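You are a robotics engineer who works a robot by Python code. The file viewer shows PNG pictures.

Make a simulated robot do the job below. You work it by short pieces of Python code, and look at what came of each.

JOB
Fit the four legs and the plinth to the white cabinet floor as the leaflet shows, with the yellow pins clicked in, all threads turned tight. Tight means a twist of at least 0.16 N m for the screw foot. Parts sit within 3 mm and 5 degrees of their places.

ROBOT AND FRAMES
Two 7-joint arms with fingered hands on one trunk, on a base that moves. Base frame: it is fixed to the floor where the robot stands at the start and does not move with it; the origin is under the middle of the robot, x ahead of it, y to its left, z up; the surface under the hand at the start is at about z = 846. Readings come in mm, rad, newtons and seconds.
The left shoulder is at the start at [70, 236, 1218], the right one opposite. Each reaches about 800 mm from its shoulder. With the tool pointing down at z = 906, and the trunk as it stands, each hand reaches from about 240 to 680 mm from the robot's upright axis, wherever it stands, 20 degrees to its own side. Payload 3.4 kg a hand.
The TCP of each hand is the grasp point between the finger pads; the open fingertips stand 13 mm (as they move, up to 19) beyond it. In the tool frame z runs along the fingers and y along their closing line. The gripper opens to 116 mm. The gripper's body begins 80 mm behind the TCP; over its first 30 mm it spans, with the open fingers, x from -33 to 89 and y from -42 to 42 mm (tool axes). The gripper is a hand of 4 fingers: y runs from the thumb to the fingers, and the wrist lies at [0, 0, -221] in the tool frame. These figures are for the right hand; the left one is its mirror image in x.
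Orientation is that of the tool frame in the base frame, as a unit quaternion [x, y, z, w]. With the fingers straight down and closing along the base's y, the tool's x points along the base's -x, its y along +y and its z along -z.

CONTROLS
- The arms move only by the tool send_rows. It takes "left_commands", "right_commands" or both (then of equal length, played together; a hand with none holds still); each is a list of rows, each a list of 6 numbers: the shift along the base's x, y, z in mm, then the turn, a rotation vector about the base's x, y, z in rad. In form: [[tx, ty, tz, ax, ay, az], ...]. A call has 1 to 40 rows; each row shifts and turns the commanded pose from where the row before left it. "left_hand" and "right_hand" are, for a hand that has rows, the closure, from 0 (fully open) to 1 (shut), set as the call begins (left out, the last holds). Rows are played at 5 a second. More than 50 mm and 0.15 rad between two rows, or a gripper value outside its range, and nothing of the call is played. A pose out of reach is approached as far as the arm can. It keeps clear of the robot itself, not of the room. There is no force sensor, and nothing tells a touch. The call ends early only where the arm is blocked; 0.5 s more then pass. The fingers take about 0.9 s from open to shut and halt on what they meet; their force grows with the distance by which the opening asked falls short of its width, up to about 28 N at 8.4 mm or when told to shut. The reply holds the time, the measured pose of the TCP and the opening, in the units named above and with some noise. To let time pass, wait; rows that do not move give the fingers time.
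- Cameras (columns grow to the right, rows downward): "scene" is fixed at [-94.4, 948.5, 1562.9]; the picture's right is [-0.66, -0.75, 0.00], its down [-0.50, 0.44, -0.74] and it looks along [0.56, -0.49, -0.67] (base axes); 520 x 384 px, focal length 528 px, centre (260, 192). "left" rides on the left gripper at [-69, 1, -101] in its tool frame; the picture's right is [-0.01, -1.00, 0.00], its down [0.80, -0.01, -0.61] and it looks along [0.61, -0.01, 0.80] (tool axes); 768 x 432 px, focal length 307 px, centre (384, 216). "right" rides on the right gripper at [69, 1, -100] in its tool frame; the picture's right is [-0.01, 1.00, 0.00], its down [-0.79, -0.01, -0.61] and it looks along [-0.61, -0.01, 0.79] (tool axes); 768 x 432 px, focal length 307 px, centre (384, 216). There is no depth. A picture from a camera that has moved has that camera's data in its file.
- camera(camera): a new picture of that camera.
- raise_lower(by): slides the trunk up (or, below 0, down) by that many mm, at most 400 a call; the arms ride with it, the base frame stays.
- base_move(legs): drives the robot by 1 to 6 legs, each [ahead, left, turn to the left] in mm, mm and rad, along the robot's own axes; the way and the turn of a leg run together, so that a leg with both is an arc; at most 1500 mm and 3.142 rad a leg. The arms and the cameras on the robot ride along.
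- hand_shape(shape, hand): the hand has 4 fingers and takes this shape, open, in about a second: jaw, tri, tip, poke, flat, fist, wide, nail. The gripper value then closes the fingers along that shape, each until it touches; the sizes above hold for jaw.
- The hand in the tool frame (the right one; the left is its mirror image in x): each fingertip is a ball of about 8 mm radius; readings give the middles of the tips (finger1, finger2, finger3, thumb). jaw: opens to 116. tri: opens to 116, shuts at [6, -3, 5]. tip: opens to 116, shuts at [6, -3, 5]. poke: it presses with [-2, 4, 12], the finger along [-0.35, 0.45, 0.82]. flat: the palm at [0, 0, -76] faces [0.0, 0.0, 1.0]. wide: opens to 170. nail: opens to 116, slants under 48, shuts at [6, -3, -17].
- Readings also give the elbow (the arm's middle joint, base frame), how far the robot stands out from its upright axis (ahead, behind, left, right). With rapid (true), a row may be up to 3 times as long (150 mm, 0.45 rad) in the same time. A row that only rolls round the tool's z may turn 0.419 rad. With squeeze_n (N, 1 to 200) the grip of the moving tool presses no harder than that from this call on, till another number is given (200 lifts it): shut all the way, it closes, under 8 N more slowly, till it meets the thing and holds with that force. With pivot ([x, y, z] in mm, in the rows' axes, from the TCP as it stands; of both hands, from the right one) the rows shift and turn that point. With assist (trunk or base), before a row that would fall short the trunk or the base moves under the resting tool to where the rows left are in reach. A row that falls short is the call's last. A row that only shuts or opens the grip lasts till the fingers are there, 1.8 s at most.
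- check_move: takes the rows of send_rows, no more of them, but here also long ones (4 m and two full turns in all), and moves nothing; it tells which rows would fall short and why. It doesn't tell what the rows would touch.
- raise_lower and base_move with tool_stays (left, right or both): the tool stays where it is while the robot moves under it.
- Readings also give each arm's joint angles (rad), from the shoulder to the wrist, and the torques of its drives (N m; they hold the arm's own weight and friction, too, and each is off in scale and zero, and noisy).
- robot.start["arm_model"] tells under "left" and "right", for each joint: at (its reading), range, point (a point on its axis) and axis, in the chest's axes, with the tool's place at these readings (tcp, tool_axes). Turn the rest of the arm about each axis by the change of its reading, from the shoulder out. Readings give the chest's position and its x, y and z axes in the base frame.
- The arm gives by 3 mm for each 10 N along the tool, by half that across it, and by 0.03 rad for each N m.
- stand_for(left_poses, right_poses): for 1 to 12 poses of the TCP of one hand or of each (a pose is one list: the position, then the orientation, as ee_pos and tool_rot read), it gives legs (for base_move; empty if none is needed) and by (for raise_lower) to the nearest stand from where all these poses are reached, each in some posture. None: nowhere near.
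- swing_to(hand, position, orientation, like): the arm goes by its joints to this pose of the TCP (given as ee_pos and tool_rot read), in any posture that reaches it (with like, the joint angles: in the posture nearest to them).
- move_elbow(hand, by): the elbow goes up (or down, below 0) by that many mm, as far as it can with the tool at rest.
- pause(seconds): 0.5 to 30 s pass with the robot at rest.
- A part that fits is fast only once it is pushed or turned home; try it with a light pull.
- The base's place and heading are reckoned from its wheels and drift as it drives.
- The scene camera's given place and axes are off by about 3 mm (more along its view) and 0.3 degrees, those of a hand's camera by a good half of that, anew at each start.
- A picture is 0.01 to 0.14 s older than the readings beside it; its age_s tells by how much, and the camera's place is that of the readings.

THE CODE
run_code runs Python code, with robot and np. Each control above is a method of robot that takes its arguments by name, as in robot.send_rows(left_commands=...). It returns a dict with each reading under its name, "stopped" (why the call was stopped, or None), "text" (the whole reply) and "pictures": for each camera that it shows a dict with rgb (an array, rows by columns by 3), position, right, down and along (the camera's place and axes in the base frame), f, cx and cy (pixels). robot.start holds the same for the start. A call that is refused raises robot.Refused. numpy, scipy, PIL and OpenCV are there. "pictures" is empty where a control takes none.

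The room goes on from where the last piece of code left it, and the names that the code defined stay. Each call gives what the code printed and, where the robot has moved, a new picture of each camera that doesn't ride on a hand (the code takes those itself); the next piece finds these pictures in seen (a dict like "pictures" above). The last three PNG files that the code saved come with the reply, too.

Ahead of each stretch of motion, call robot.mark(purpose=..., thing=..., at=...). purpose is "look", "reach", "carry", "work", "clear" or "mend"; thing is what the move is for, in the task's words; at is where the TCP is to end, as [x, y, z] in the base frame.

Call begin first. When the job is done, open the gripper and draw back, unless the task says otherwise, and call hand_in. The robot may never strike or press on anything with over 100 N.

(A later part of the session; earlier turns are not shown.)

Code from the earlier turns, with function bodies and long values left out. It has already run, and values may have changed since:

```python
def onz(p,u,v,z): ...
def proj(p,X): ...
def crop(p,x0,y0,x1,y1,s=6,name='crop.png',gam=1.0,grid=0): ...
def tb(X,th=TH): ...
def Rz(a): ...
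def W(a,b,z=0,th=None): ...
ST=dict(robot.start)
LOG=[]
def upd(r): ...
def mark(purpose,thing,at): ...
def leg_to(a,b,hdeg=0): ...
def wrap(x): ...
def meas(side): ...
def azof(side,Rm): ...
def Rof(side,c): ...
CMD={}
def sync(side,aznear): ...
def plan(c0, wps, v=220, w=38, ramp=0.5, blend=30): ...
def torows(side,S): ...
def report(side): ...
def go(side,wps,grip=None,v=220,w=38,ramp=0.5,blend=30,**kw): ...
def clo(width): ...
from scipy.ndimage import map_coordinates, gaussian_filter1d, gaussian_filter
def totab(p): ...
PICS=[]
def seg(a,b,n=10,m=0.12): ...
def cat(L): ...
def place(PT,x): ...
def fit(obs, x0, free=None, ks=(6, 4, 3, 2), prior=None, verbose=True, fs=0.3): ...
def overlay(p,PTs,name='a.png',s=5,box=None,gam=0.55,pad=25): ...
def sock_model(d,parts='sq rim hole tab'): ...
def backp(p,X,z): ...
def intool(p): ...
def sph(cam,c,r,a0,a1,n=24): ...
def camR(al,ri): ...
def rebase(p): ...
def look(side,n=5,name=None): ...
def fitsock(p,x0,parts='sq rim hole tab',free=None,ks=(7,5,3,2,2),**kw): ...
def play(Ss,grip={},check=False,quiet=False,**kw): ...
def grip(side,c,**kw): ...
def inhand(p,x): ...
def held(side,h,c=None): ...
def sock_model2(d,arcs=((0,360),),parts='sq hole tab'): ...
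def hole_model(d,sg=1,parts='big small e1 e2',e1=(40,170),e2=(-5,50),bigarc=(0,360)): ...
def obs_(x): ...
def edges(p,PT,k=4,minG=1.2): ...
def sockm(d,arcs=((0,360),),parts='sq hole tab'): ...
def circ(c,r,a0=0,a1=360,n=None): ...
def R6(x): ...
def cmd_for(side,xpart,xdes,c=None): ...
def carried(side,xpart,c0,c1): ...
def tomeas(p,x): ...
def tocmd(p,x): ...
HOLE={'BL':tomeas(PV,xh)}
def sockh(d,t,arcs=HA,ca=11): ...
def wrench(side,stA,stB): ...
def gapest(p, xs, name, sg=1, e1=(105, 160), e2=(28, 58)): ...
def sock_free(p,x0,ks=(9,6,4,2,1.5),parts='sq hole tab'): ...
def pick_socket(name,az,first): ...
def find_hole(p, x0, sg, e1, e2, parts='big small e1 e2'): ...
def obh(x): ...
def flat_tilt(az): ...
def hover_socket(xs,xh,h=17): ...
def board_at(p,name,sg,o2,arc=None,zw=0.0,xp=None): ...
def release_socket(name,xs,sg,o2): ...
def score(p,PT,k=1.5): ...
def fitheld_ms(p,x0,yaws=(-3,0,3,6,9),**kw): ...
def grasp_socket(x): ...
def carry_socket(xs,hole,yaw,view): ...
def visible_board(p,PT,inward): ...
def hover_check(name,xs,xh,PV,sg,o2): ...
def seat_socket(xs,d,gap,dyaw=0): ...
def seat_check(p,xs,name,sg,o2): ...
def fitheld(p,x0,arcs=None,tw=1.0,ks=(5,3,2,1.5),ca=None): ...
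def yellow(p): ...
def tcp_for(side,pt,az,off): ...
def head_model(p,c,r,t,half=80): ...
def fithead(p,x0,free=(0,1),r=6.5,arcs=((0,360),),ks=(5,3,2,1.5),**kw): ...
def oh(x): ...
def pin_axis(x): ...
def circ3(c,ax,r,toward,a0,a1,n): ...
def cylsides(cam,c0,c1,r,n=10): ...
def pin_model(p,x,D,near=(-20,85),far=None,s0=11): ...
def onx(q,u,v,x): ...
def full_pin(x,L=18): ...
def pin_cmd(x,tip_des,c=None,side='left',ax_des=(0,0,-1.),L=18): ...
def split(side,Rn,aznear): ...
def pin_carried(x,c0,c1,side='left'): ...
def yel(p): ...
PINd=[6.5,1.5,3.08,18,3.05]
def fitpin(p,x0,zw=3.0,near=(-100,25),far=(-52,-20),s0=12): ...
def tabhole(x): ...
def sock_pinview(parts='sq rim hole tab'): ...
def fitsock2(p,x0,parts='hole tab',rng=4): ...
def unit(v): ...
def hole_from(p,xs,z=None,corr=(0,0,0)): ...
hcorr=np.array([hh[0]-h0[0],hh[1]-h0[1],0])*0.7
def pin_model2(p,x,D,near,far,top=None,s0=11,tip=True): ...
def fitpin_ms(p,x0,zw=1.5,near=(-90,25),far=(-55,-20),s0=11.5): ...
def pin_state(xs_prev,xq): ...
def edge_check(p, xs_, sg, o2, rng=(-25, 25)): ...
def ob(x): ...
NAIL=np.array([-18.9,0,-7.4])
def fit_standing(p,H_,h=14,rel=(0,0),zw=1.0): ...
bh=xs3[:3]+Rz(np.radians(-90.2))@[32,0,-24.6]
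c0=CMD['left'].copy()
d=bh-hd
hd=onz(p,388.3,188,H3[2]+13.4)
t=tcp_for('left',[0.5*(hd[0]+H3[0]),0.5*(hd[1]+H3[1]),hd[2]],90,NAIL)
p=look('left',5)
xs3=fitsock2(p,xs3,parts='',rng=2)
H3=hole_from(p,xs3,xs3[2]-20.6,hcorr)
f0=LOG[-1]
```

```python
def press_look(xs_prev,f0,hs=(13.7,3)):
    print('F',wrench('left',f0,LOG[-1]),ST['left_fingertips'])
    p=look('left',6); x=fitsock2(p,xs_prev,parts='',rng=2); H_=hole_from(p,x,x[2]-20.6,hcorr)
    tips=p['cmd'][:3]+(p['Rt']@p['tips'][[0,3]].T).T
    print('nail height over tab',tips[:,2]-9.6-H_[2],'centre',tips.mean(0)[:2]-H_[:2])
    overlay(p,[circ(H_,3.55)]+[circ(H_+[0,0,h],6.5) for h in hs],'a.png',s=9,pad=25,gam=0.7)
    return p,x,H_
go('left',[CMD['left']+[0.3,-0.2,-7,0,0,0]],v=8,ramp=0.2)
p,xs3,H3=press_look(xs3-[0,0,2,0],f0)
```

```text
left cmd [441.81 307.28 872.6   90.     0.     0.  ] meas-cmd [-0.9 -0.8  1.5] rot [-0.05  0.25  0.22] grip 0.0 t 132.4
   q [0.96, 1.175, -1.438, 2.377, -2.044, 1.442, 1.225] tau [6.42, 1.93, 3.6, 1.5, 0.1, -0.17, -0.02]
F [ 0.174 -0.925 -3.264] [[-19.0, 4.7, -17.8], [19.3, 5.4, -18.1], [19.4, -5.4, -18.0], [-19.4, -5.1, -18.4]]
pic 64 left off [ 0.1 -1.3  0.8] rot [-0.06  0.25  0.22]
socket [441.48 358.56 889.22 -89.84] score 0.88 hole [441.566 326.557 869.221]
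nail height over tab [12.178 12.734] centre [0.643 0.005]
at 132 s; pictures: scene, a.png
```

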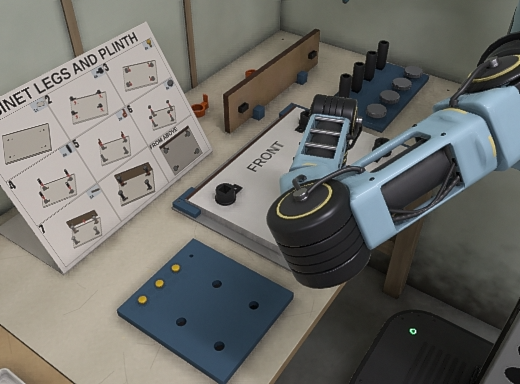

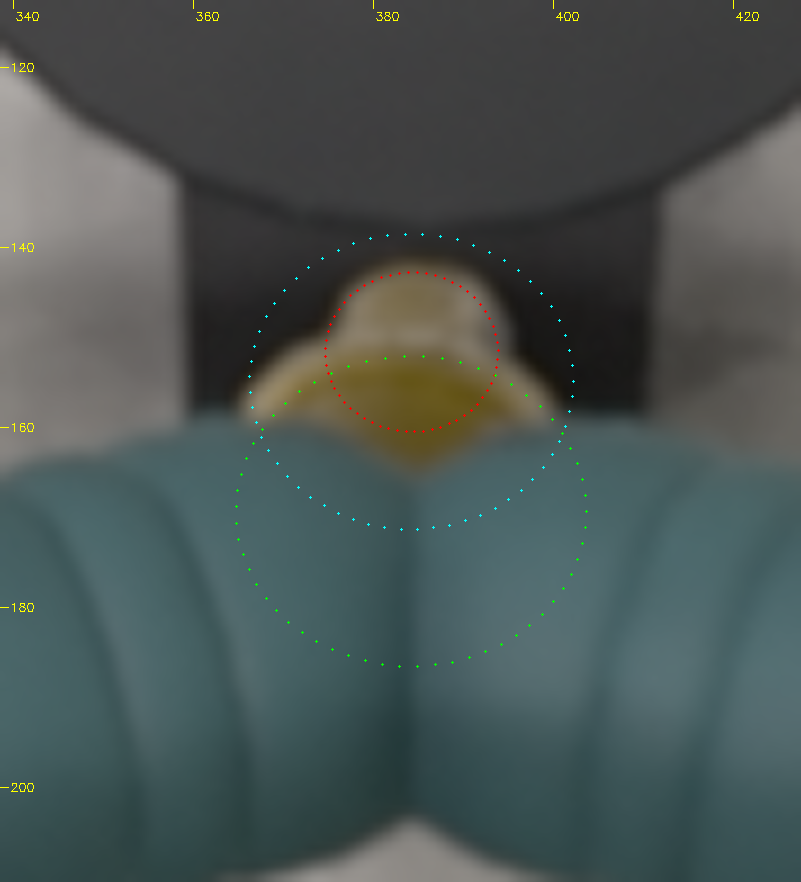

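```python
go('left',[CMD['left']+[-0.3,0,-4,0,0,0]],v=8,ramp=0.2)
p,xs3,H3=press_look(xs3-[0,0,2,0],f0)
```

```text
left cmd [441.51 307.28 868.6   90.     0.     0.  ] meas-cmd [ 0.  -0.4  0.4] rot [-0.07  0.09  0.38] grip 0.0 t 133.6
   q [0.953, 1.171, -1.443, 2.37, -2.056, 1.436, 1.225] tau [5.67, 2.89, 3.06, 1.52, 0.01, -0.18, -0.03]
F [ 0.195 -0.448 -5.362] [[-19.3, 4.8, -19.1], [19.3, 5.4, -18.1], [19.4, -5.4, -18.0], [-19.4, -5.1, -18.4]]
pic 65 left off [ 0.9 -1.2  0.2] rot [-0.02  0.13  0.3 ]
socket [441.14 358.44 889.17 -89.53] score 0.8 hole [441.403 326.444 869.175]
nail height over tab [9.527 8.805] centre [0.385 0.267]
at 134 s; pictures: scene, a.png
```

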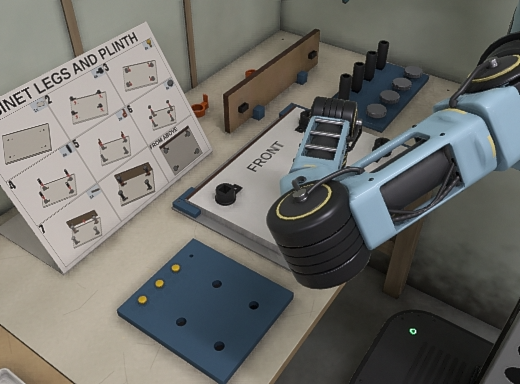

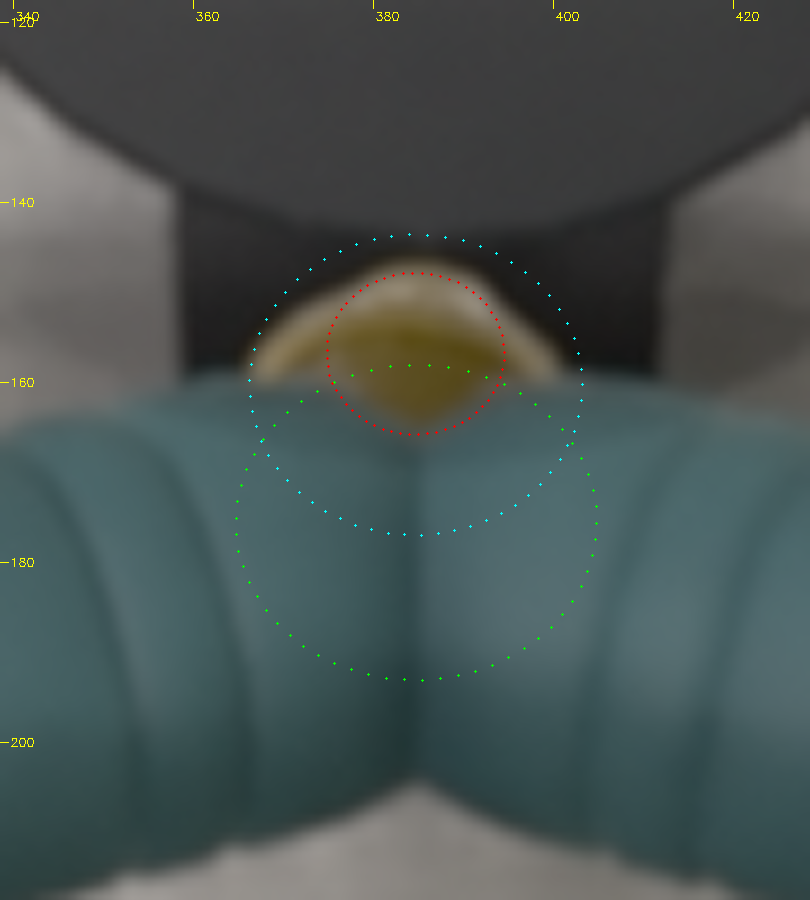

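```python
go('left',[CMD['left']+[-0.2,-0.1,-10,0,0,0]],v=10,ramp=0.2)
p,xs3,H3=press_look(xs3-[0,0,3,0],f0,hs=(3,))
```

```text
left cmd [441.31 307.18 858.6   90.     0.     0.  ] meas-cmd [-1.   0.3  5.6] rot [0.57 0.01 0.22] grip 0.0 t 135.3
   q [0.941, 1.161, -1.452, 2.36, -2.08, 1.435, 1.229] tau [2.04, 1.93, 0.07, 0.75, 0.44, -0.31, 0.06]
F [ -1.489  -1.999 -17.013] [[-18.8, 5.9, -20.2], [19.3, 5.4, -18.1], [19.4, -5.4, -18.0], [-18.9, -5.0, -19.4]]
pic 66 left off [ 0.2 -0.8  5.3] rot [0.66 0.01 0.26]
socket [441.08 358.28 884.77 -89.62] score 0.82 hole [441.299 326.279 864.771]
nail height over tab [5.244 4.444] centre [-0.334 -0.4  ]
at 135 s; pictures: scene, a.png
```

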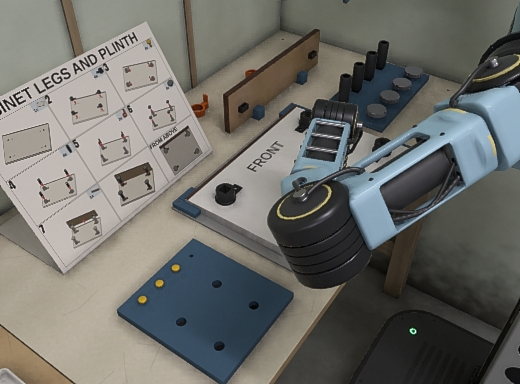

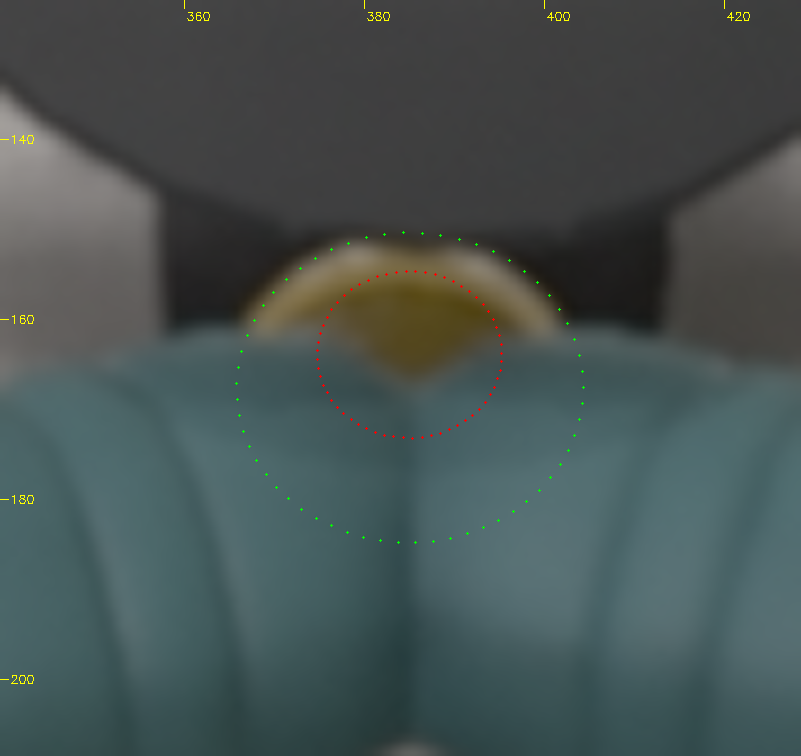

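```python
q=PICS[28]; xh_=tocmd(q,HOLE['BR']); sm=xh_[:3]+Rz(np.radians(xh_[3]))@[32,0,0]
def ob(x): return [(q,circ(sm-[0,0,x[0]],3.4,-140,-40,12))]
for d0 in (8,12,16): fit(ob,[d0],ks=(3,2,1.5))
def ob(x): return [(q,circ(xh_[:3]-[0,0,x[0]],7.8,-140,-40,12))]
fit(ob,[12],ks=(3,2,1.5))
go('left',[CMD['left']+[0,0,-4,0,0,0]],v=8,ramp=0.2)
p,xs3,H3=press_look(xs3-[0,0,2,0],f0,hs=(0,3))
```

```text
fit [-0.05] n 12 med 0.046 in 1.0 sd [0.09]
fit [14.77] n 7 med 0.029 in 0.71 sd [0.08]
fit [14.77] n 7 med 0.029 in 0.71 sd [0.08]
fit [13.18] n 12 med 0.075 in 1.0 sd [0.07]
left cmd [441.31 307.18 854.6   90.     0.     0.  ] meas-cmd [-0.6  0.1  6. ] rot [0.57 0.01 0.13] grip 0.0 t 136.4
   q [0.934, 1.157, -1.457, 2.351, -2.089, 1.426, 1.227] tau [1.49, 1.78, -0.35, 1.01, 0.65, -0.33, 0.07]
F [ -2.425  -2.444 -17.611] [[-18.8, 5.9, -20.2], [19.3, 5.4, -18.1], [19.4, -5.4, -18.0], [-18.9, -5.0, -19.4]]
pic 67 left off [ 0.  -1.2  5.8] rot [0.61 0.06 0.15]
socket [441.01 358.04 884.38 -89.86] score 0.75 hole [441.094 326.042 864.382]
nail height over tab [1.62  0.809] centre [-0.07  -0.127]
at 136 s; pictures: scene, a.png
```

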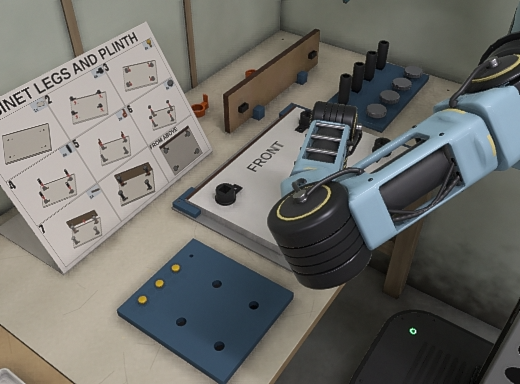

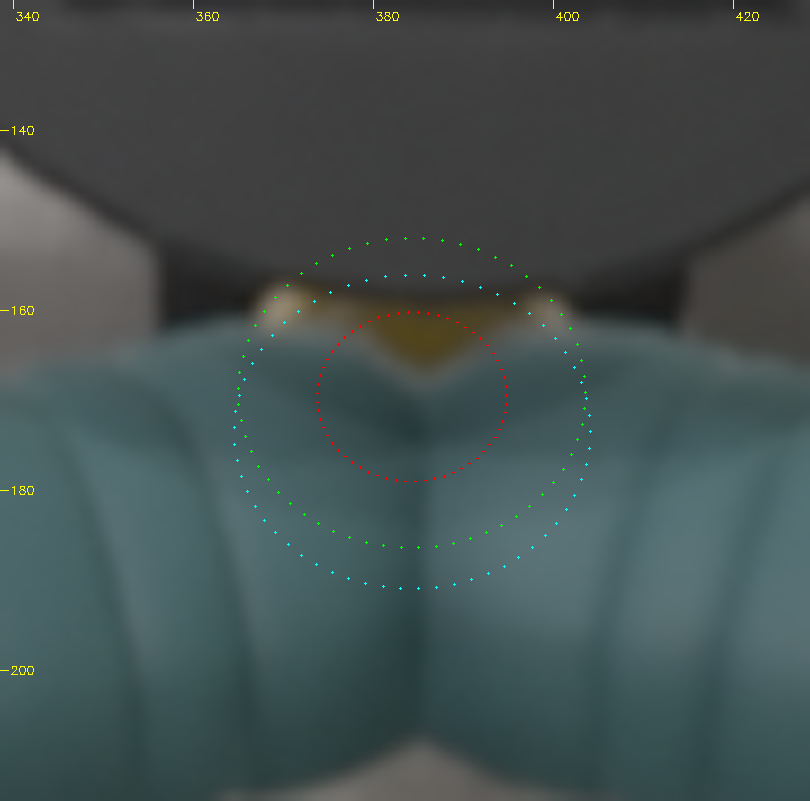

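```python
go('left',[CMD['left']+[0,0,-3,0,0,0]],v=8,ramp=0.2)
p,xs3,H3=press_look(xs3-[0,0,2,0],f0,hs=(0,3))
```

```text
left cmd [441.31 307.18 851.6   90.     0.     0.  ] meas-cmd [ 0.3 -0.2  7.4] rot [ 0.8  -0.1   0.13] grip 0.0 t 137.2
   q [0.932, 1.154, -1.457, 2.347, -2.094, 1.428, 1.227] tau [0.04, 1.63, -1.43, 0.46, 0.74, -0.57, 0.07]
F [ -2.39   -3.367 -23.15 ] [[-19.0, 4.7, -20.4], [19.3, 5.4, -18.1], [19.4, -5.4, -18.0], [-18.9, -5.4, -21.6]]
pic 68 left off [ 1.6 -1.3  6.7] rot [ 0.8  -0.09  0.11]
socket [440.95 358.14 882.35 -89.7 ] score 0.81 hole [441.121 326.145 862.353]
nail height over tab [0.9   2.114] centre [ 0.658 -0.212]
at 137 s; pictures: scene, a.png
```

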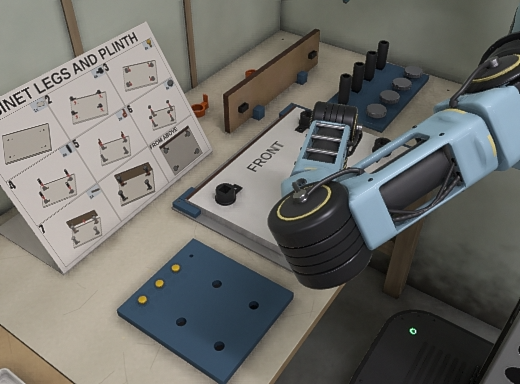

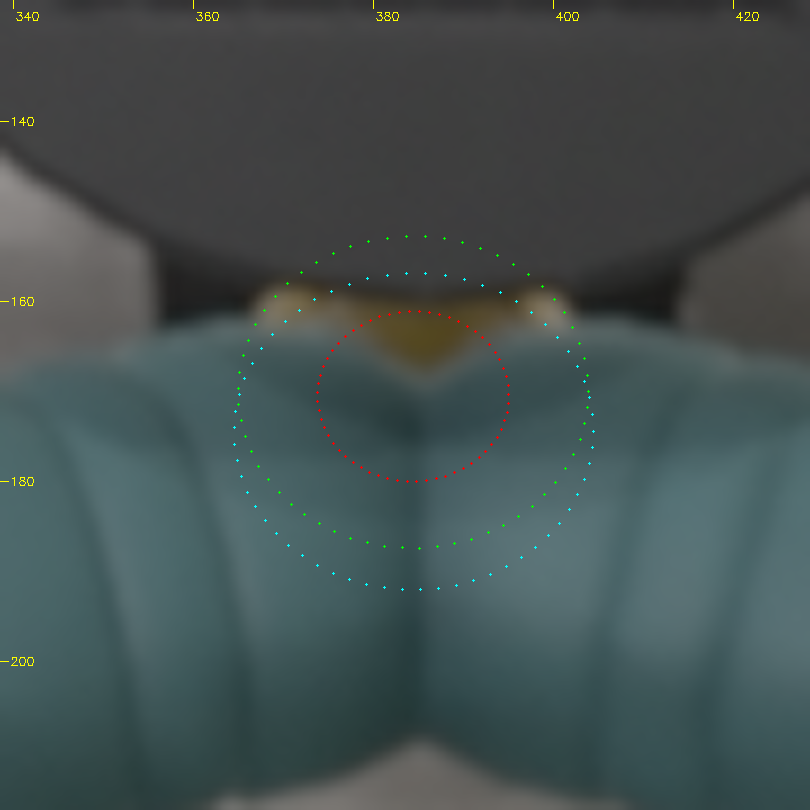

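```python
PINS=[np.array([592.0,502.4+40.3*i,856.0]) for i in range(4)]
HOLEA=np.array([516.3,526.1,856.0]); HOLEC=HOLEA+[0.2,91,0]
def goto_pin(i,az=90,via=[]):
    c=CMD['left']; t=tcp_for('left',PINS[i]+[0,0,9.5],az,NAIL)
    mark('reach','yellow pin',W(*(t-[0,0,7])))
    go('left',[dict(c=[c[0],c[1],c[2]+10],v=40,r=2)],ramp=0.25,quiet=True) if False else None
    go('left',[dict(c=[c[0],c[1],897],v=110,r=16)]+via+[dict(c=[t[0],t[1],897,az,0,0],r=22),dict(c=t,v=90)],grip=clo(24),w=41,squeeze_n=8)
    return pin_look(i)
def pin_look(i):
    p=look('left',6); h0=HOLEA if i<2 else HOLEC
    f=lambda x:[(p,circ(x[:3],8.34))]
    xr=fit(f,h0,free=[0,1],ks=(9,6,3),verbose=False); xr=fit(f,xr,ks=(3,2,1.5))
    hd,PT=fit_standing(p,PINS[i]+xr-h0,6.6,zw=5)
    tips=p['cmd'][:3]+(p['Rt']@p['tips'][[0,3]].T).T
    print('head',hd,'nail height',p['cmd'][2]+7.4-xr[2],'pinch',tips.mean(0))
    overlay(p,[PT,f(xr)[0][1]],'a.png',s=5,pad=30,gam=0.6)
    return p,xr,hd
p,xr,hd=goto_pin(1)
```

```text
left cmd [592.  523.8 858.1  90.    0.    0. ] meas-cmd [-0.9 -2.8 -0.4] rot [-0.07  0.09  0.22] grip 24.0 t 140.7
   q [1.03, 1.244, -1.328, 1.569, -1.744, 1.3, 0.335] tau [9.89, 3.76, 5.55, 0.18, 0.08, 0.02, -0.02]
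pic 69 left off [-0.4 -4.1 -0.1] rot [0.   0.17 0.24]
fit [516.88 527.99 855.23] n 37 med 0.053 in 0.97 sd [0.12 0.09 0.17]
fit [592.1  543.7  862.22] n 41 med 0.161 in 0.98 sd [0.04 0.06 0.1 ]
head rel. hole [-0.484 -0.889  6.997]
head [592.1   543.697 862.225] nail height 10.272544063170471 pinch [591.724 542.898 875.952]
at 141 s; pictures: scene, a.png
```

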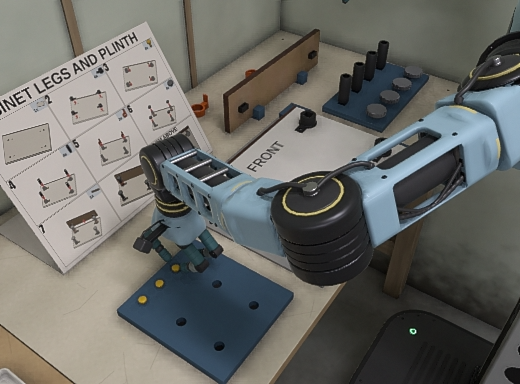

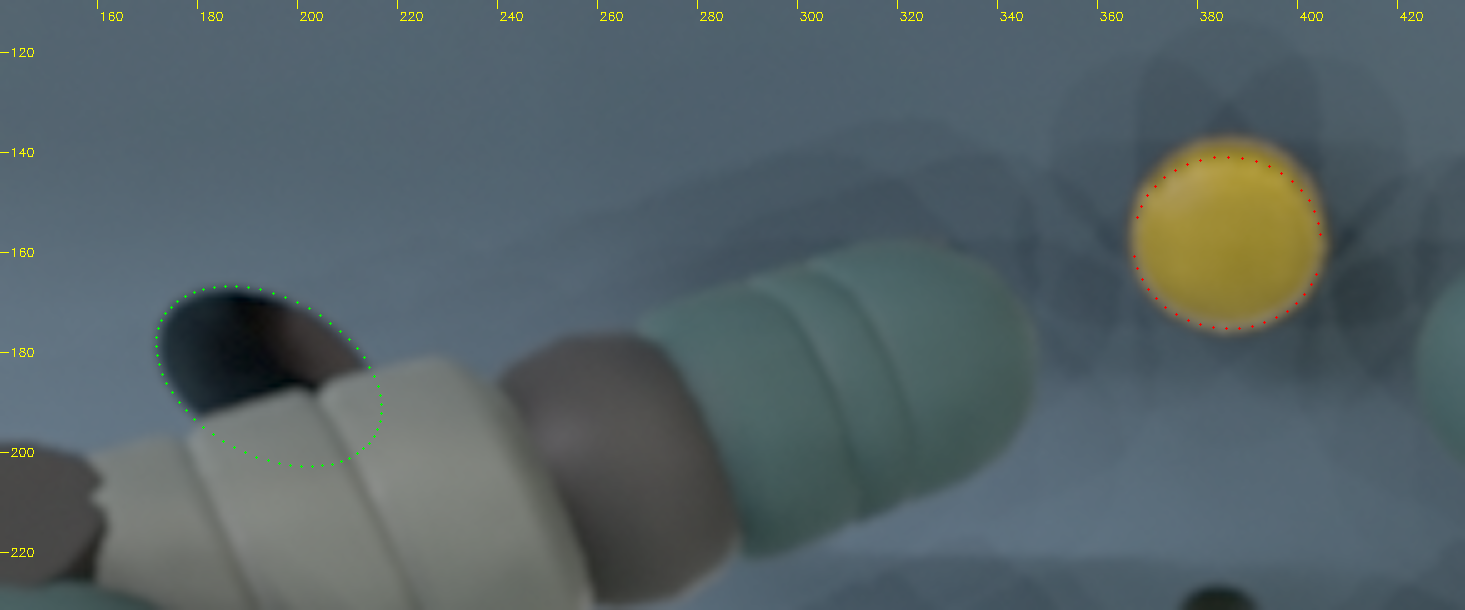

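```python
def tray_fit(p,i,x0):
    # x: hole A centre; model: socket holes, emptied pin holes, heads of the pins still standing
    def ob(x):
        A=np.array(x[:3]); L=[circ(A,8.34),circ(A+[0.2,91,0],8.34),circ(A+[-75.7,0.25,0],8.34)]
        L+=[circ(A+[75.5,-23.35+40.3*k,0],3.71,n=30) for k in range(i)]
        PT=cat(L); uv=proj(p,PT[0]); I=p['f32']; H_,W_=I.shape[:2]
        return [(p,(PT[0][vis],PT[1][vis]))] if vis is not None else PT
    vis=None; PT=ob(x0); out=proj(p,PT[0]+1.6*np.cross(PT[1],[0,0,1.])); I=p['f32']
    col=np.stack([map_coordinates(I[:,:,c],out.T[::-1],order=1,mode='constant') for c in range(3)],1)
    vis=(col[:,2]>1.12*col[:,1]*0.98)&(col[:,2]>1.25*col[:,0])&((PT[0]-p['position'])@p['along']>20)
    x=fit(ob,x0,ks=(4,2,1.5)); return x,ob(x)[0][1]
def head_top(p,c):
    f=lambda x:[(p,cat([circ(x,6.35,20,160,14),circ(x,6.35,200,340,14)]))]
    g=lambda x:[(yel(p),circ(np.array(x)-[0,0,1.0],6.5))]
    x=fit(g,c,free=[0,1],ks=(7,4,3),verbose=False)
    # outer silhouette: near edge from the lower rim, far edge from the upper rim
    v=p['position']-x; a=np.degrees(np.arctan2(v[1],v[0]))
    def h(x): return [(p,cat([circ(np.array(x)-[0,0,0.5],6.5,a+100,a+260,20),circ(np.array(x)-[0,0,0.5],6.5,a-100,a-60,6),circ(np.array(x)-[0,0,0.5],6.5,a+60,a+100,6)]))]
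    x2=fit(h,x,free=[0,1],ks=(2,1.5),verbose=False); print('head',x,x2); return x2,h(x2)[0][1]
xr,PT=tray_fit(p,1,xr); hd,PH=head_top(p,np.r_[hd[:2],xr[2]+6.6]); print('nails',p['cmd'][2]+7.4-xr[2])
t=tcp_for('left',[hd[0],hd[1],xr[2]+2.6],90,NAIL)
go('left',[dict(c=[t[0],t[1],t[2]+4],r=2),t],v=15,ramp=0.25)
p=look('left',6); xr,PT=tray_fit(p,1,xr); hd,PH=head_top(p,np.r_[hd[:2],xr[2]+6.6])
print('nails',p['cmd'][2]+7.4-xr[2],'head - pinch',hd[:2]-(p['cmd'][:3]+p['Rt']@NAIL)[:2])
overlay(p,[PT,PH],'a.png',s=5,pad=30,gam=0.6)
```

```text
fit [516.58 527.65 854.65] n 94 med 0.169 in 1.0 sd [0.04 0.04 0.05]
head [592.205 543.454 861.25 ] [592.256 543.366 861.25 ]
nails 10.849731315625377
left cmd [592.26 524.47 849.85  90.     0.     0.  ] meas-cmd [ 0.2 -1.9 -0.5] rot [-0.07  0.09  0.38] grip 24.0 t 142.1
   q [1.018, 1.23, -1.333, 1.543, -1.747, 1.281, 0.323] tau [9.2, 3.94, 5.35, 0.21, -0.01, -0.07, -0.03]
pic 70 left off [ 1.5 -1.8 -0.1] rot [-0.01  0.18  0.3 ]
fit [515.75 525.69 855.01] n 66 med 0.18 in 0.95 sd [0.04 0.04 0.05]
head [591.302 541.239 861.606] [591.321 541.243 861.606]
nails 2.2442052761496143 head - pinch [-0.861 -2.123]
at 142 s; pictures: scene, a.png
```

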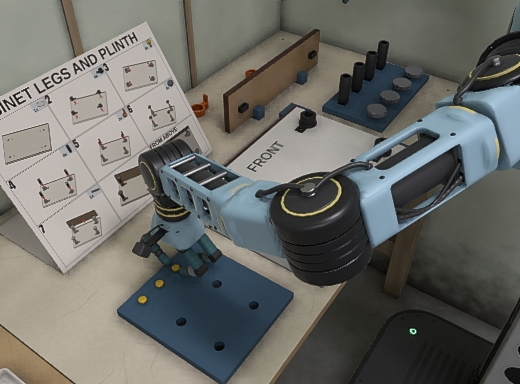

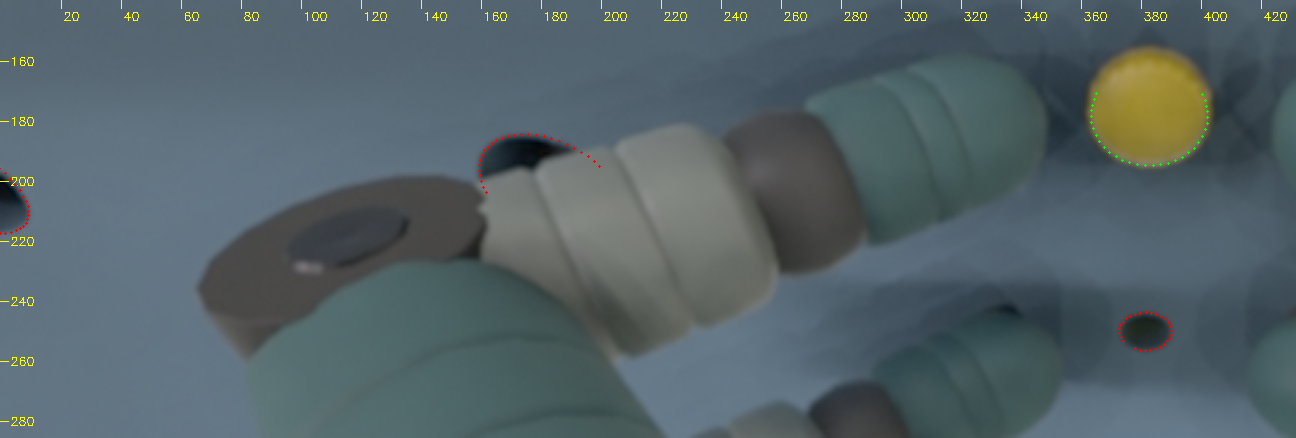

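```python
def pin_align(i,xr,hd):
    p=look('left',6); xr,PT=tray_fit(p,i,xr); hd,PH=head_top(p,np.r_[hd[:2],xr[2]+6.6])
    n=p['cmd'][2]+7.4-xr[2]; e=hd[:2]-(p['cmd'][:3]+p['Rt']@NAIL)[:2]
    print('nails',n,'head - pinch',e); overlay(p,[PT,PH],'a.png',s=5,pad=30,gam=0.6); return p,xr,hd,n,e
go('left',[CMD['left']+[-0.75,-1.8,0.3,0,0,0]],v=8,ramp=0.2)
p,xr,hd,n,e=pin_align(1,xr,hd)
```

```text
left cmd [591.51 522.67 850.15  90.     0.     0.  ] meas-cmd [ 0.1 -0.4 -0.3] rot [0.   0.   0.22] grip 24.0 t 143.1
   q [1.016, 1.232, -1.333, 1.546, -1.749, 1.279, 0.328] tau [9.18, 4.76, 5.32, 0.74, 0.03, -0.06, 0.04]
pic 71 left off [ 1.5 -1.4 -0.5] rot [0.06 0.1  0.22]
fit [515.36 525.33 855.91] n 63 med 0.105 in 0.86 sd [0.02 0.03 0.03]
head [590.898 540.823 862.508] [590.915 540.853 862.508]
nails 1.642480445481624 head - pinch [-0.532 -0.704]
at 143 s; pictures: scene, a.png
```

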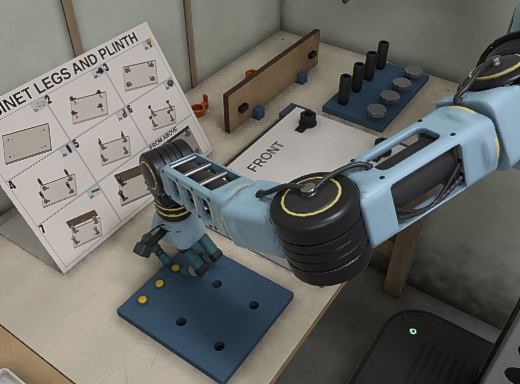

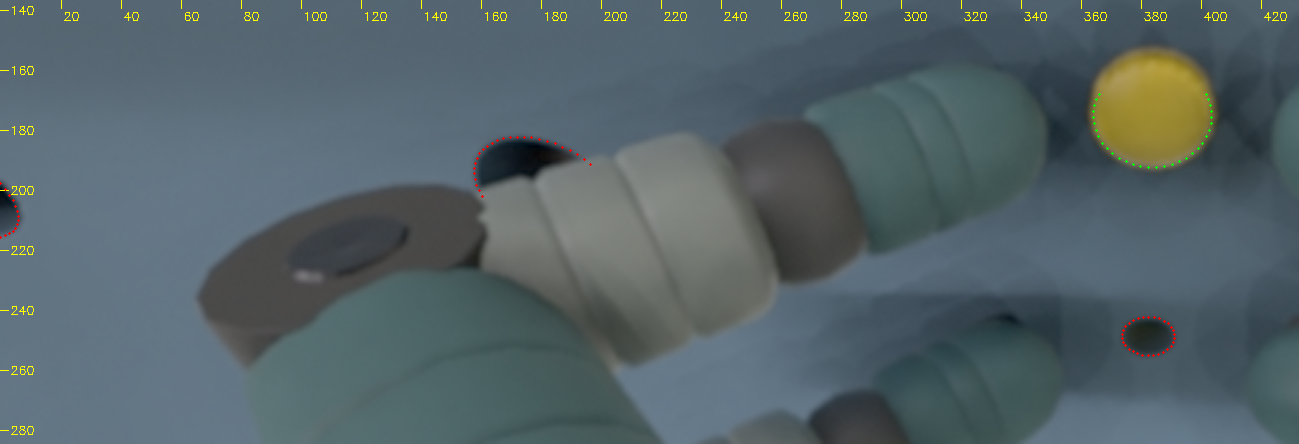

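```python
import inspect
c=CMD['left'].copy(); c[:3]+=[-0.5,-0.6,0.6]
mark('reach','yellow pin',W(*c[:3]))
go('left',[c],v=20,ramp=0.2)
r=grip('left',1.0,squeeze_n=5)
print(ST['left_fingertips'],ST['left_opening'] if 'left_opening' in ST else [k for k in ST])
p=look('left',6); crop(p,230,120,540,400,s=4,name='a.png',gam=0.6); print(p['tips'])
```

```text
left cmd [591.01 522.07 850.75  90.     0.     0.  ] meas-cmd [ 0.  -0.6 -1. ] rot [0.   0.   0.22] grip 24.0 t 143.7
   q [1.016, 1.234, -1.333, 1.553, -1.749, 1.279, 0.33] tau [9.18, 4.63, 5.29, 0.56, -0.04, -0.01, 0.03]
left cmd [591.01 522.07 850.75  90.     0.     0.  ] meas-cmd [ 0.6 -0.2 -0.4] rot [-0.07  0.09  0.38] grip 4.5 t 145.1
   q [1.016, 1.234, -1.333, 1.553, -1.749, 1.281, 0.332] tau [9.56, 4.66, 5.31, 0.47, -0.02, -0.06, 0.01]
[[-19.3, 12.0, -17.0], [19.1, 6.2, -18.9], [19.1, -6.7, -20.1], [-19.8, -11.7, -16.9]] ['stopped', 'text', 'clock', 'left_ee_pos', 'left_tool_rot', 'left_grip_width', 'left_shape', 'left_fingertips', 'left_joint angles', 'left_joint torques', 'left_elbow', 'right_ee_pos', 'right_tool_rot', 'right_grip_width', 'right_shape', 'right_fingertips', 'right_joint angles', 'right_joint torques', 'right_elbow', 'trunk travel left (down, up)', 'robot x, y, heading', 'stands out', 'chest position', 'chest axes', 'pictures', 'arm_model', "left joints allow a turn about the tool's z of", "right joints allow a turn about the tool's z of"]
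pic 72 left off [ 1.1 -0.9  0.3] rot [-0.    0.17  0.35]
[[-19.3  12.  -17. ]
 [ 19.1   6.2 -18.9]
 [ 19.1  -6.7 -20.1]
 [-19.8 -11.7 -16.9]]
at 145 s; pictures: scene, a.png
```

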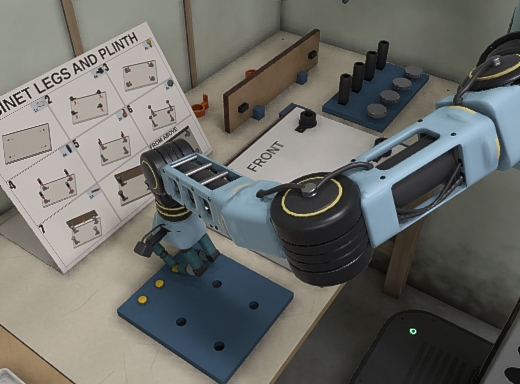

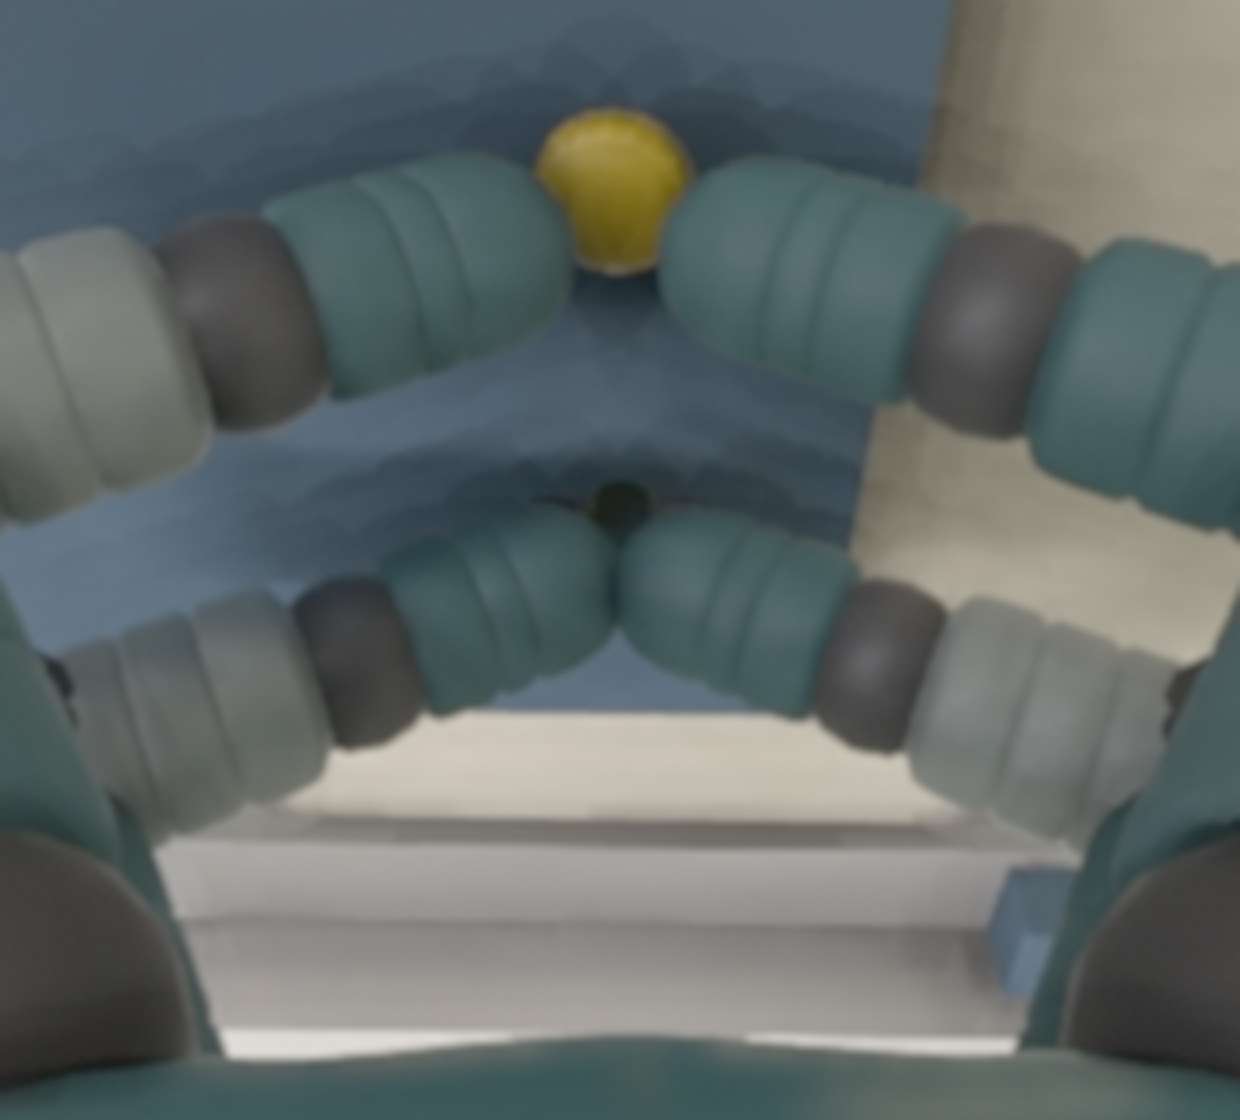

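```python
for i,s in enumerate(LOG):
    if s.get('left_shape')=='nail':
        f=np.array(s['left_fingertips']); print(i,round(s['clock'],1),np.round(tb(np.array(s['left_ee_pos'])),1),f[0],f[3],'sep',round(f[0,1]-f[3,1],1),'far',round(f[1,1]-f[2,1],1))
xr2,PT=tray_fit(p,1,xr); print(xr2,p['cmd'][2]+7.4-xr2[2])
crop(p,340,135,430,265,s=10,name='a.png',gam=0.45)
```

```text
47 99.6 [590.7 483.6 894.6] [-18.9  63.4   6.7] [-19.1 -63.4   4.4] sep 126.8 far 124.0
48 102.7 [591.7 482.  879.3] [-19.   19.5 -17.3] [-18.5 -20.7 -16.9] sep 40.2 far 40.0
49 104.4 [590.3 482.8 848.3] [-19.   19.5 -17.3] [-18.5 -20.7 -16.9] sep 40.2 far 40.0
50 105.4 [589.8 483.8 847.6] [-19.1  18.8 -17.3] [-18.5 -20.7 -16.9] sep 39.5 far 40.0
51 106.3 [590.2 481.9 845.8] [-19.3  11.7 -18.8] [-18.9 -13.6 -18.6] sep 25.3 far 19.6
52 108.2 [589.1 483.  869.3] [-19.7   9.  -18.2] [-18.8 -12.  -19.6] sep 21.0 far 11.9
53 108.7 [589.  482.9 869.4] [-18.7   9.1 -17.8] [-18.8 -12.  -19.6] sep 21.1 far 11.9
54 110.5 [588.6 481.5 865.7] [-18.7   9.1 -17.8] [-18.8 -11.  -16.2] sep 20.1 far 12.9
55 111.2 [588.8 481.3 865.2] [-18.7   9.1 -17.8] [-18.8 -11.  -16.2] sep 20.1 far 12.9
56 114.0 [436.7 301.  883.4] [-18.7   9.1 -17.8] [-19.  -12.3 -18.4] sep 21.4 far 12.9
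57 115.1 [436.9 303.8 878. ] [-18.7   9.1 -17.8] [-19.  -12.3 -18.4] sep 21.4 far 12.9
58 116.7 [435.  303.5 872.2] [-18.7   9.1 -17.8] [-18.8 -10.6 -18.1] sep 19.7 far 12.9
59 118.7 [436.3 302.5 875.2] [-18.6   7.6 -18.4] [-19.  -11.8 -16.9] sep 19.4 far 12.9
60 119.8 [434.7 302.3 872.3] [-18.6   7.6 -18.4] [-19.  -11.8 -16.9] sep 19.4 far 12.9
61 121.0 [434.6 300.8 868.1] [-19.2   9.5 -17.5] [-19.1 -11.2 -18. ] sep 20.7 far 12.9
62 121.5 [434.6 300.7 867.9] [-19.2   9.5 -17.5] [-19.1 -11.2 -18. ] sep 20.7 far 12.9
63 122.7 [435.2 302.2 866.2] [-19.2  20.9 -17.7] [-19.  -20.4 -16.7] sep 41.3 far 40.2
64 124.4 [440.8 307.5 881. ] [-19.6  20.2 -17.6] [-19.  -20.4 -16.7] sep 40.6 far 40.8
65 125.6 [443.8 306.9 865.6] [-19.6  20.2 -17.6] [-19.  -20.4 -16.7] sep 40.6 far 40.8
66 126.7 [443.9 306.8 865.9] [-18.4  14.  -17.7] [-18.4 -13.  -17.9] sep 27.0 far 25.6
67 128.5 [438.5 307.1 862.3] [-19.1  15.3 -17.2] [-19.8 -14.6 -18.2] sep 29.9 far 30.6
68 129.6 [441.8 307.5 877.3] [-19.1  15.3 -17.2] [-19.8 -14.6 -18.2] sep 29.9 far 30.6
69 130.9 [441.9 307.6 877.5] [-19.3   7.  -17.4] [-19.2  -5.4 -17.6] sep 12.4 far 10.8
70 132.4 [440.9 306.4 874.1] [-19.    4.7 -17.8] [-19.4  -5.1 -18.4] sep 9.8 far 10.8
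71 133.6 [441.6 306.9 869. ] [-19.3   4.8 -19.1] [-19.4  -5.1 -18.4] sep 9.9 far 10.8
72 135.3 [440.3 307.5 864.2] [-18.8   5.9 -20.2] [-18.9  -5.  -19.4] sep 10.9 far 10.8
73 136.4 [440.7 307.3 860.6] [-18.8   5.9 -20.2] [-18.9  -5.  -19.4] sep 10.9 far 10.8
74 137.2 [441.6 307.  859. ] [-19.    4.7 -20.4] [-18.9  -5.4 -21.6] sep 10.1 far 10.8
75 140.7 [591.1 521.  857.7] [-19.   20.6 -18.6] [-19.2 -20.1 -17.1] sep 40.7 far 40.5
76 142.1 [592.4 522.6 849.4] [-19.   20.6 -18.6] [-19.2 -20.1 -17.1] sep 40.7 far 40.5
77 143.1 [591.6 522.3 849.9] [-19.   20.6 -18.6] [-19.2 -20.1 -17.1] sep 40.7 far 40.5
78 143.7 [591.  521.5 849.8] [-19.   20.6 -18.6] [-19.2 -20.1 -17.1] sep 40.7 far 40.5
79 145.1 [591.6 521.9 850.4] [-19.3  12.  -17. ] [-19.8 -11.7 -16.9] sep 23.7 far 12.9
fit [515.48 525.14 855.16] n 47 med 0.099 in 0.94 sd [0.06 0.03 0.05]
[515.483 525.141 855.164] 2.9865421421195606
at 145 s; pictures: a.png
```

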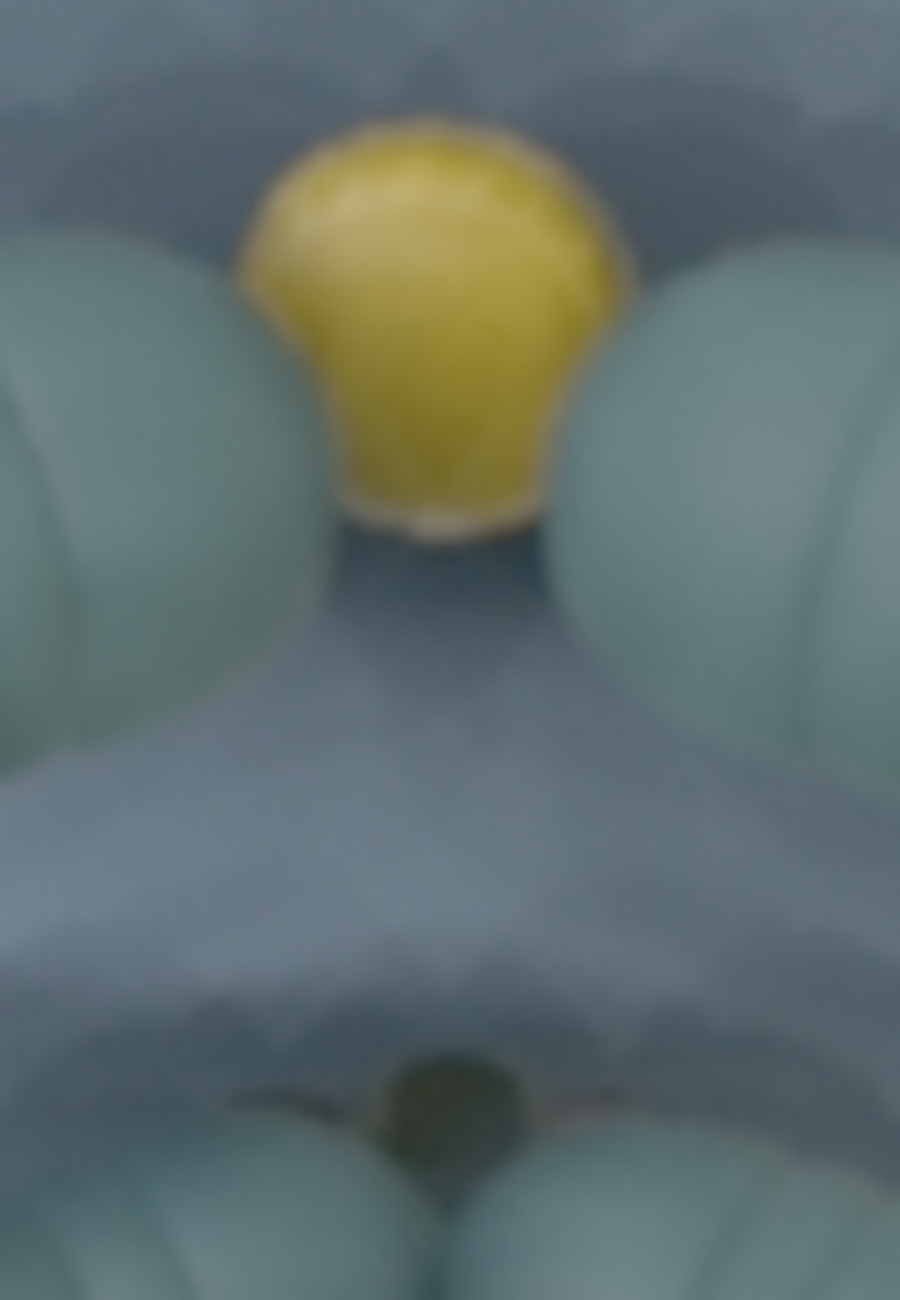

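```python
c=CMD['left'].copy(); c1=c.copy(); c1[2]+=3; c2=c.copy(); c2[2]+=9
mark('carry','yellow pin',W(627.2,305,880))
go('left',[dict(c=c1,v=5,r=0.5),dict(c=c2,v=20)],ramp=0.15,squeeze_n=3)
print(ST['left_fingertips'])
p=look('left',6); crop(p,340,135,430,265,s=10,name='a.png',gam=0.5); xr2,PT=tray_fit(p,1,xr2); print(xr2,p['cmd'][2]+7.4-xr2[2])
```

```text
left cmd [591.01 522.07 859.75  90.     0.     0.  ] meas-cmd [-1.   0.1 -1.6] rot [-0.07  0.09  0.38] grip 2.9 t 146.6
   q [1.026, 1.248, -1.323, 1.573, -1.744, 1.302, 0.333] tau [10.08, 4.62, 5.58, 0.7, 0.05, 0.06, 0.03]
[[-19.1, 10.0, -17.9], [19.2, 6.7, -18.2], [19.4, -7.6, -18.3], [-19.6, -10.5, -18.1]]
pic 73 left off [-0.3 -0.9 -1.1] rot [-0.02  0.18  0.32]
fit [516.36 525.1  855.57] n 95 med 0.185 in 0.99 sd [0.06 0.05 0.06]
[516.357 525.101 855.568] 11.5824345022628
at 147 s; pictures: scene, a.png
```

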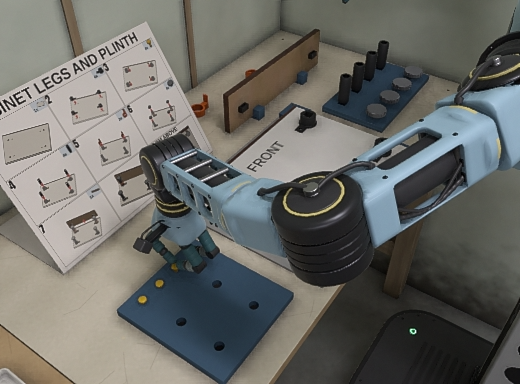

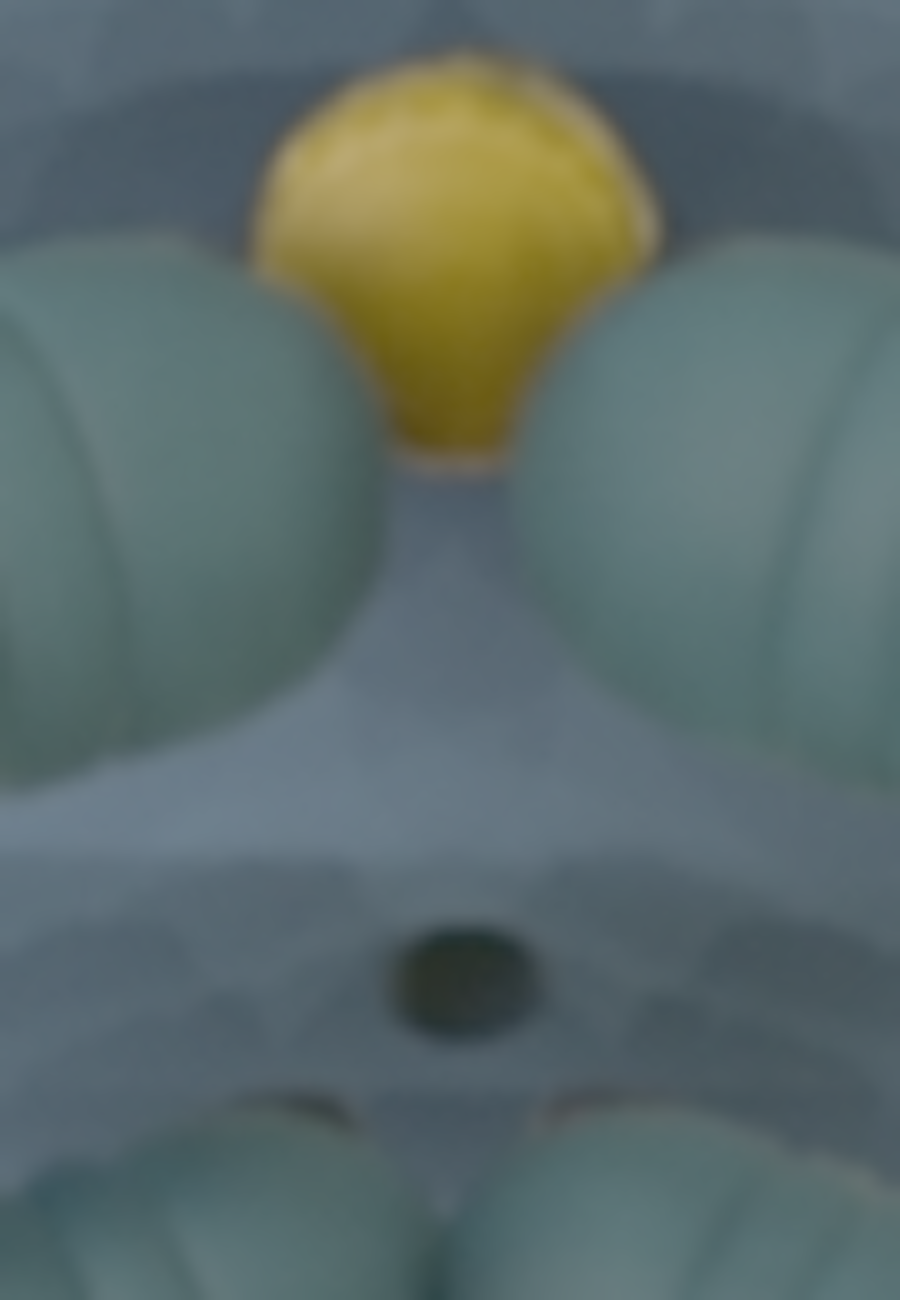

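```python
print(PINd)
pn=p['cmd'][:3]+p['Rt']@NAIL; print('pinch',pn, 'tray hole',xr2+[75.5,-23.35+40.3,0])
def obh(x):
    ax=pin_axis(x); c=np.array(x[:3]); v=p['position']-c
    return [(p,cat([circ3(c+ax*1.8,ax,6.5,v,-85,-25,12),circ3(c+ax*1.8,ax,6.5,v,25,85,12),circ3(c+ax*0.3,ax,6.5,-v,-14,14,8)]))]
for t0 in (0,-8,-16):
    x=fit(obh,np.r_[pn+[0,1.5,2.5],t0,0],free=[0,1,2],ks=(6,4,2,1.5)); print(x[:3]-pn,'tip',x[:3]+18*pin_axis(x))
overlay(p,[obh(x)[0][1],pin_model2(p,x,PINd,(-90,25),(-55,-20),None,11.5),circ(xr2+[75.5,-23.35+40.3,0],3.7)],'a.png',s=14,pad=12,gam=0.7)
```

```text
[6.5, 1.5, 3.08, 18, 3.05]
pinch [590.924 540.968 867.145] tray hole [591.857 542.051 855.568]
fit [590.73 545.54 873.65   0.     0.  ] n 32 med 0.295 in 0.72 sd [0.08 0.36 0.66]
[-0.195  4.575  6.5  ] tip [590.73  545.543 855.645]
fit [590.81 544.99 871.88  -8.     0.  ] n 32 med 0.215 in 0.97 sd [0.05 0.24 0.45]
[-0.113  4.02   4.737] tip [590.812 542.483 854.058]
fit [590.82 544.77 870.92 -16.     0.  ] n 32 med 0.102 in 0.94 sd [0.02 0.09 0.17]
[-0.101  3.806  3.778] tip [590.824 539.812 853.62 ]
at 147 s; pictures: a.png
```

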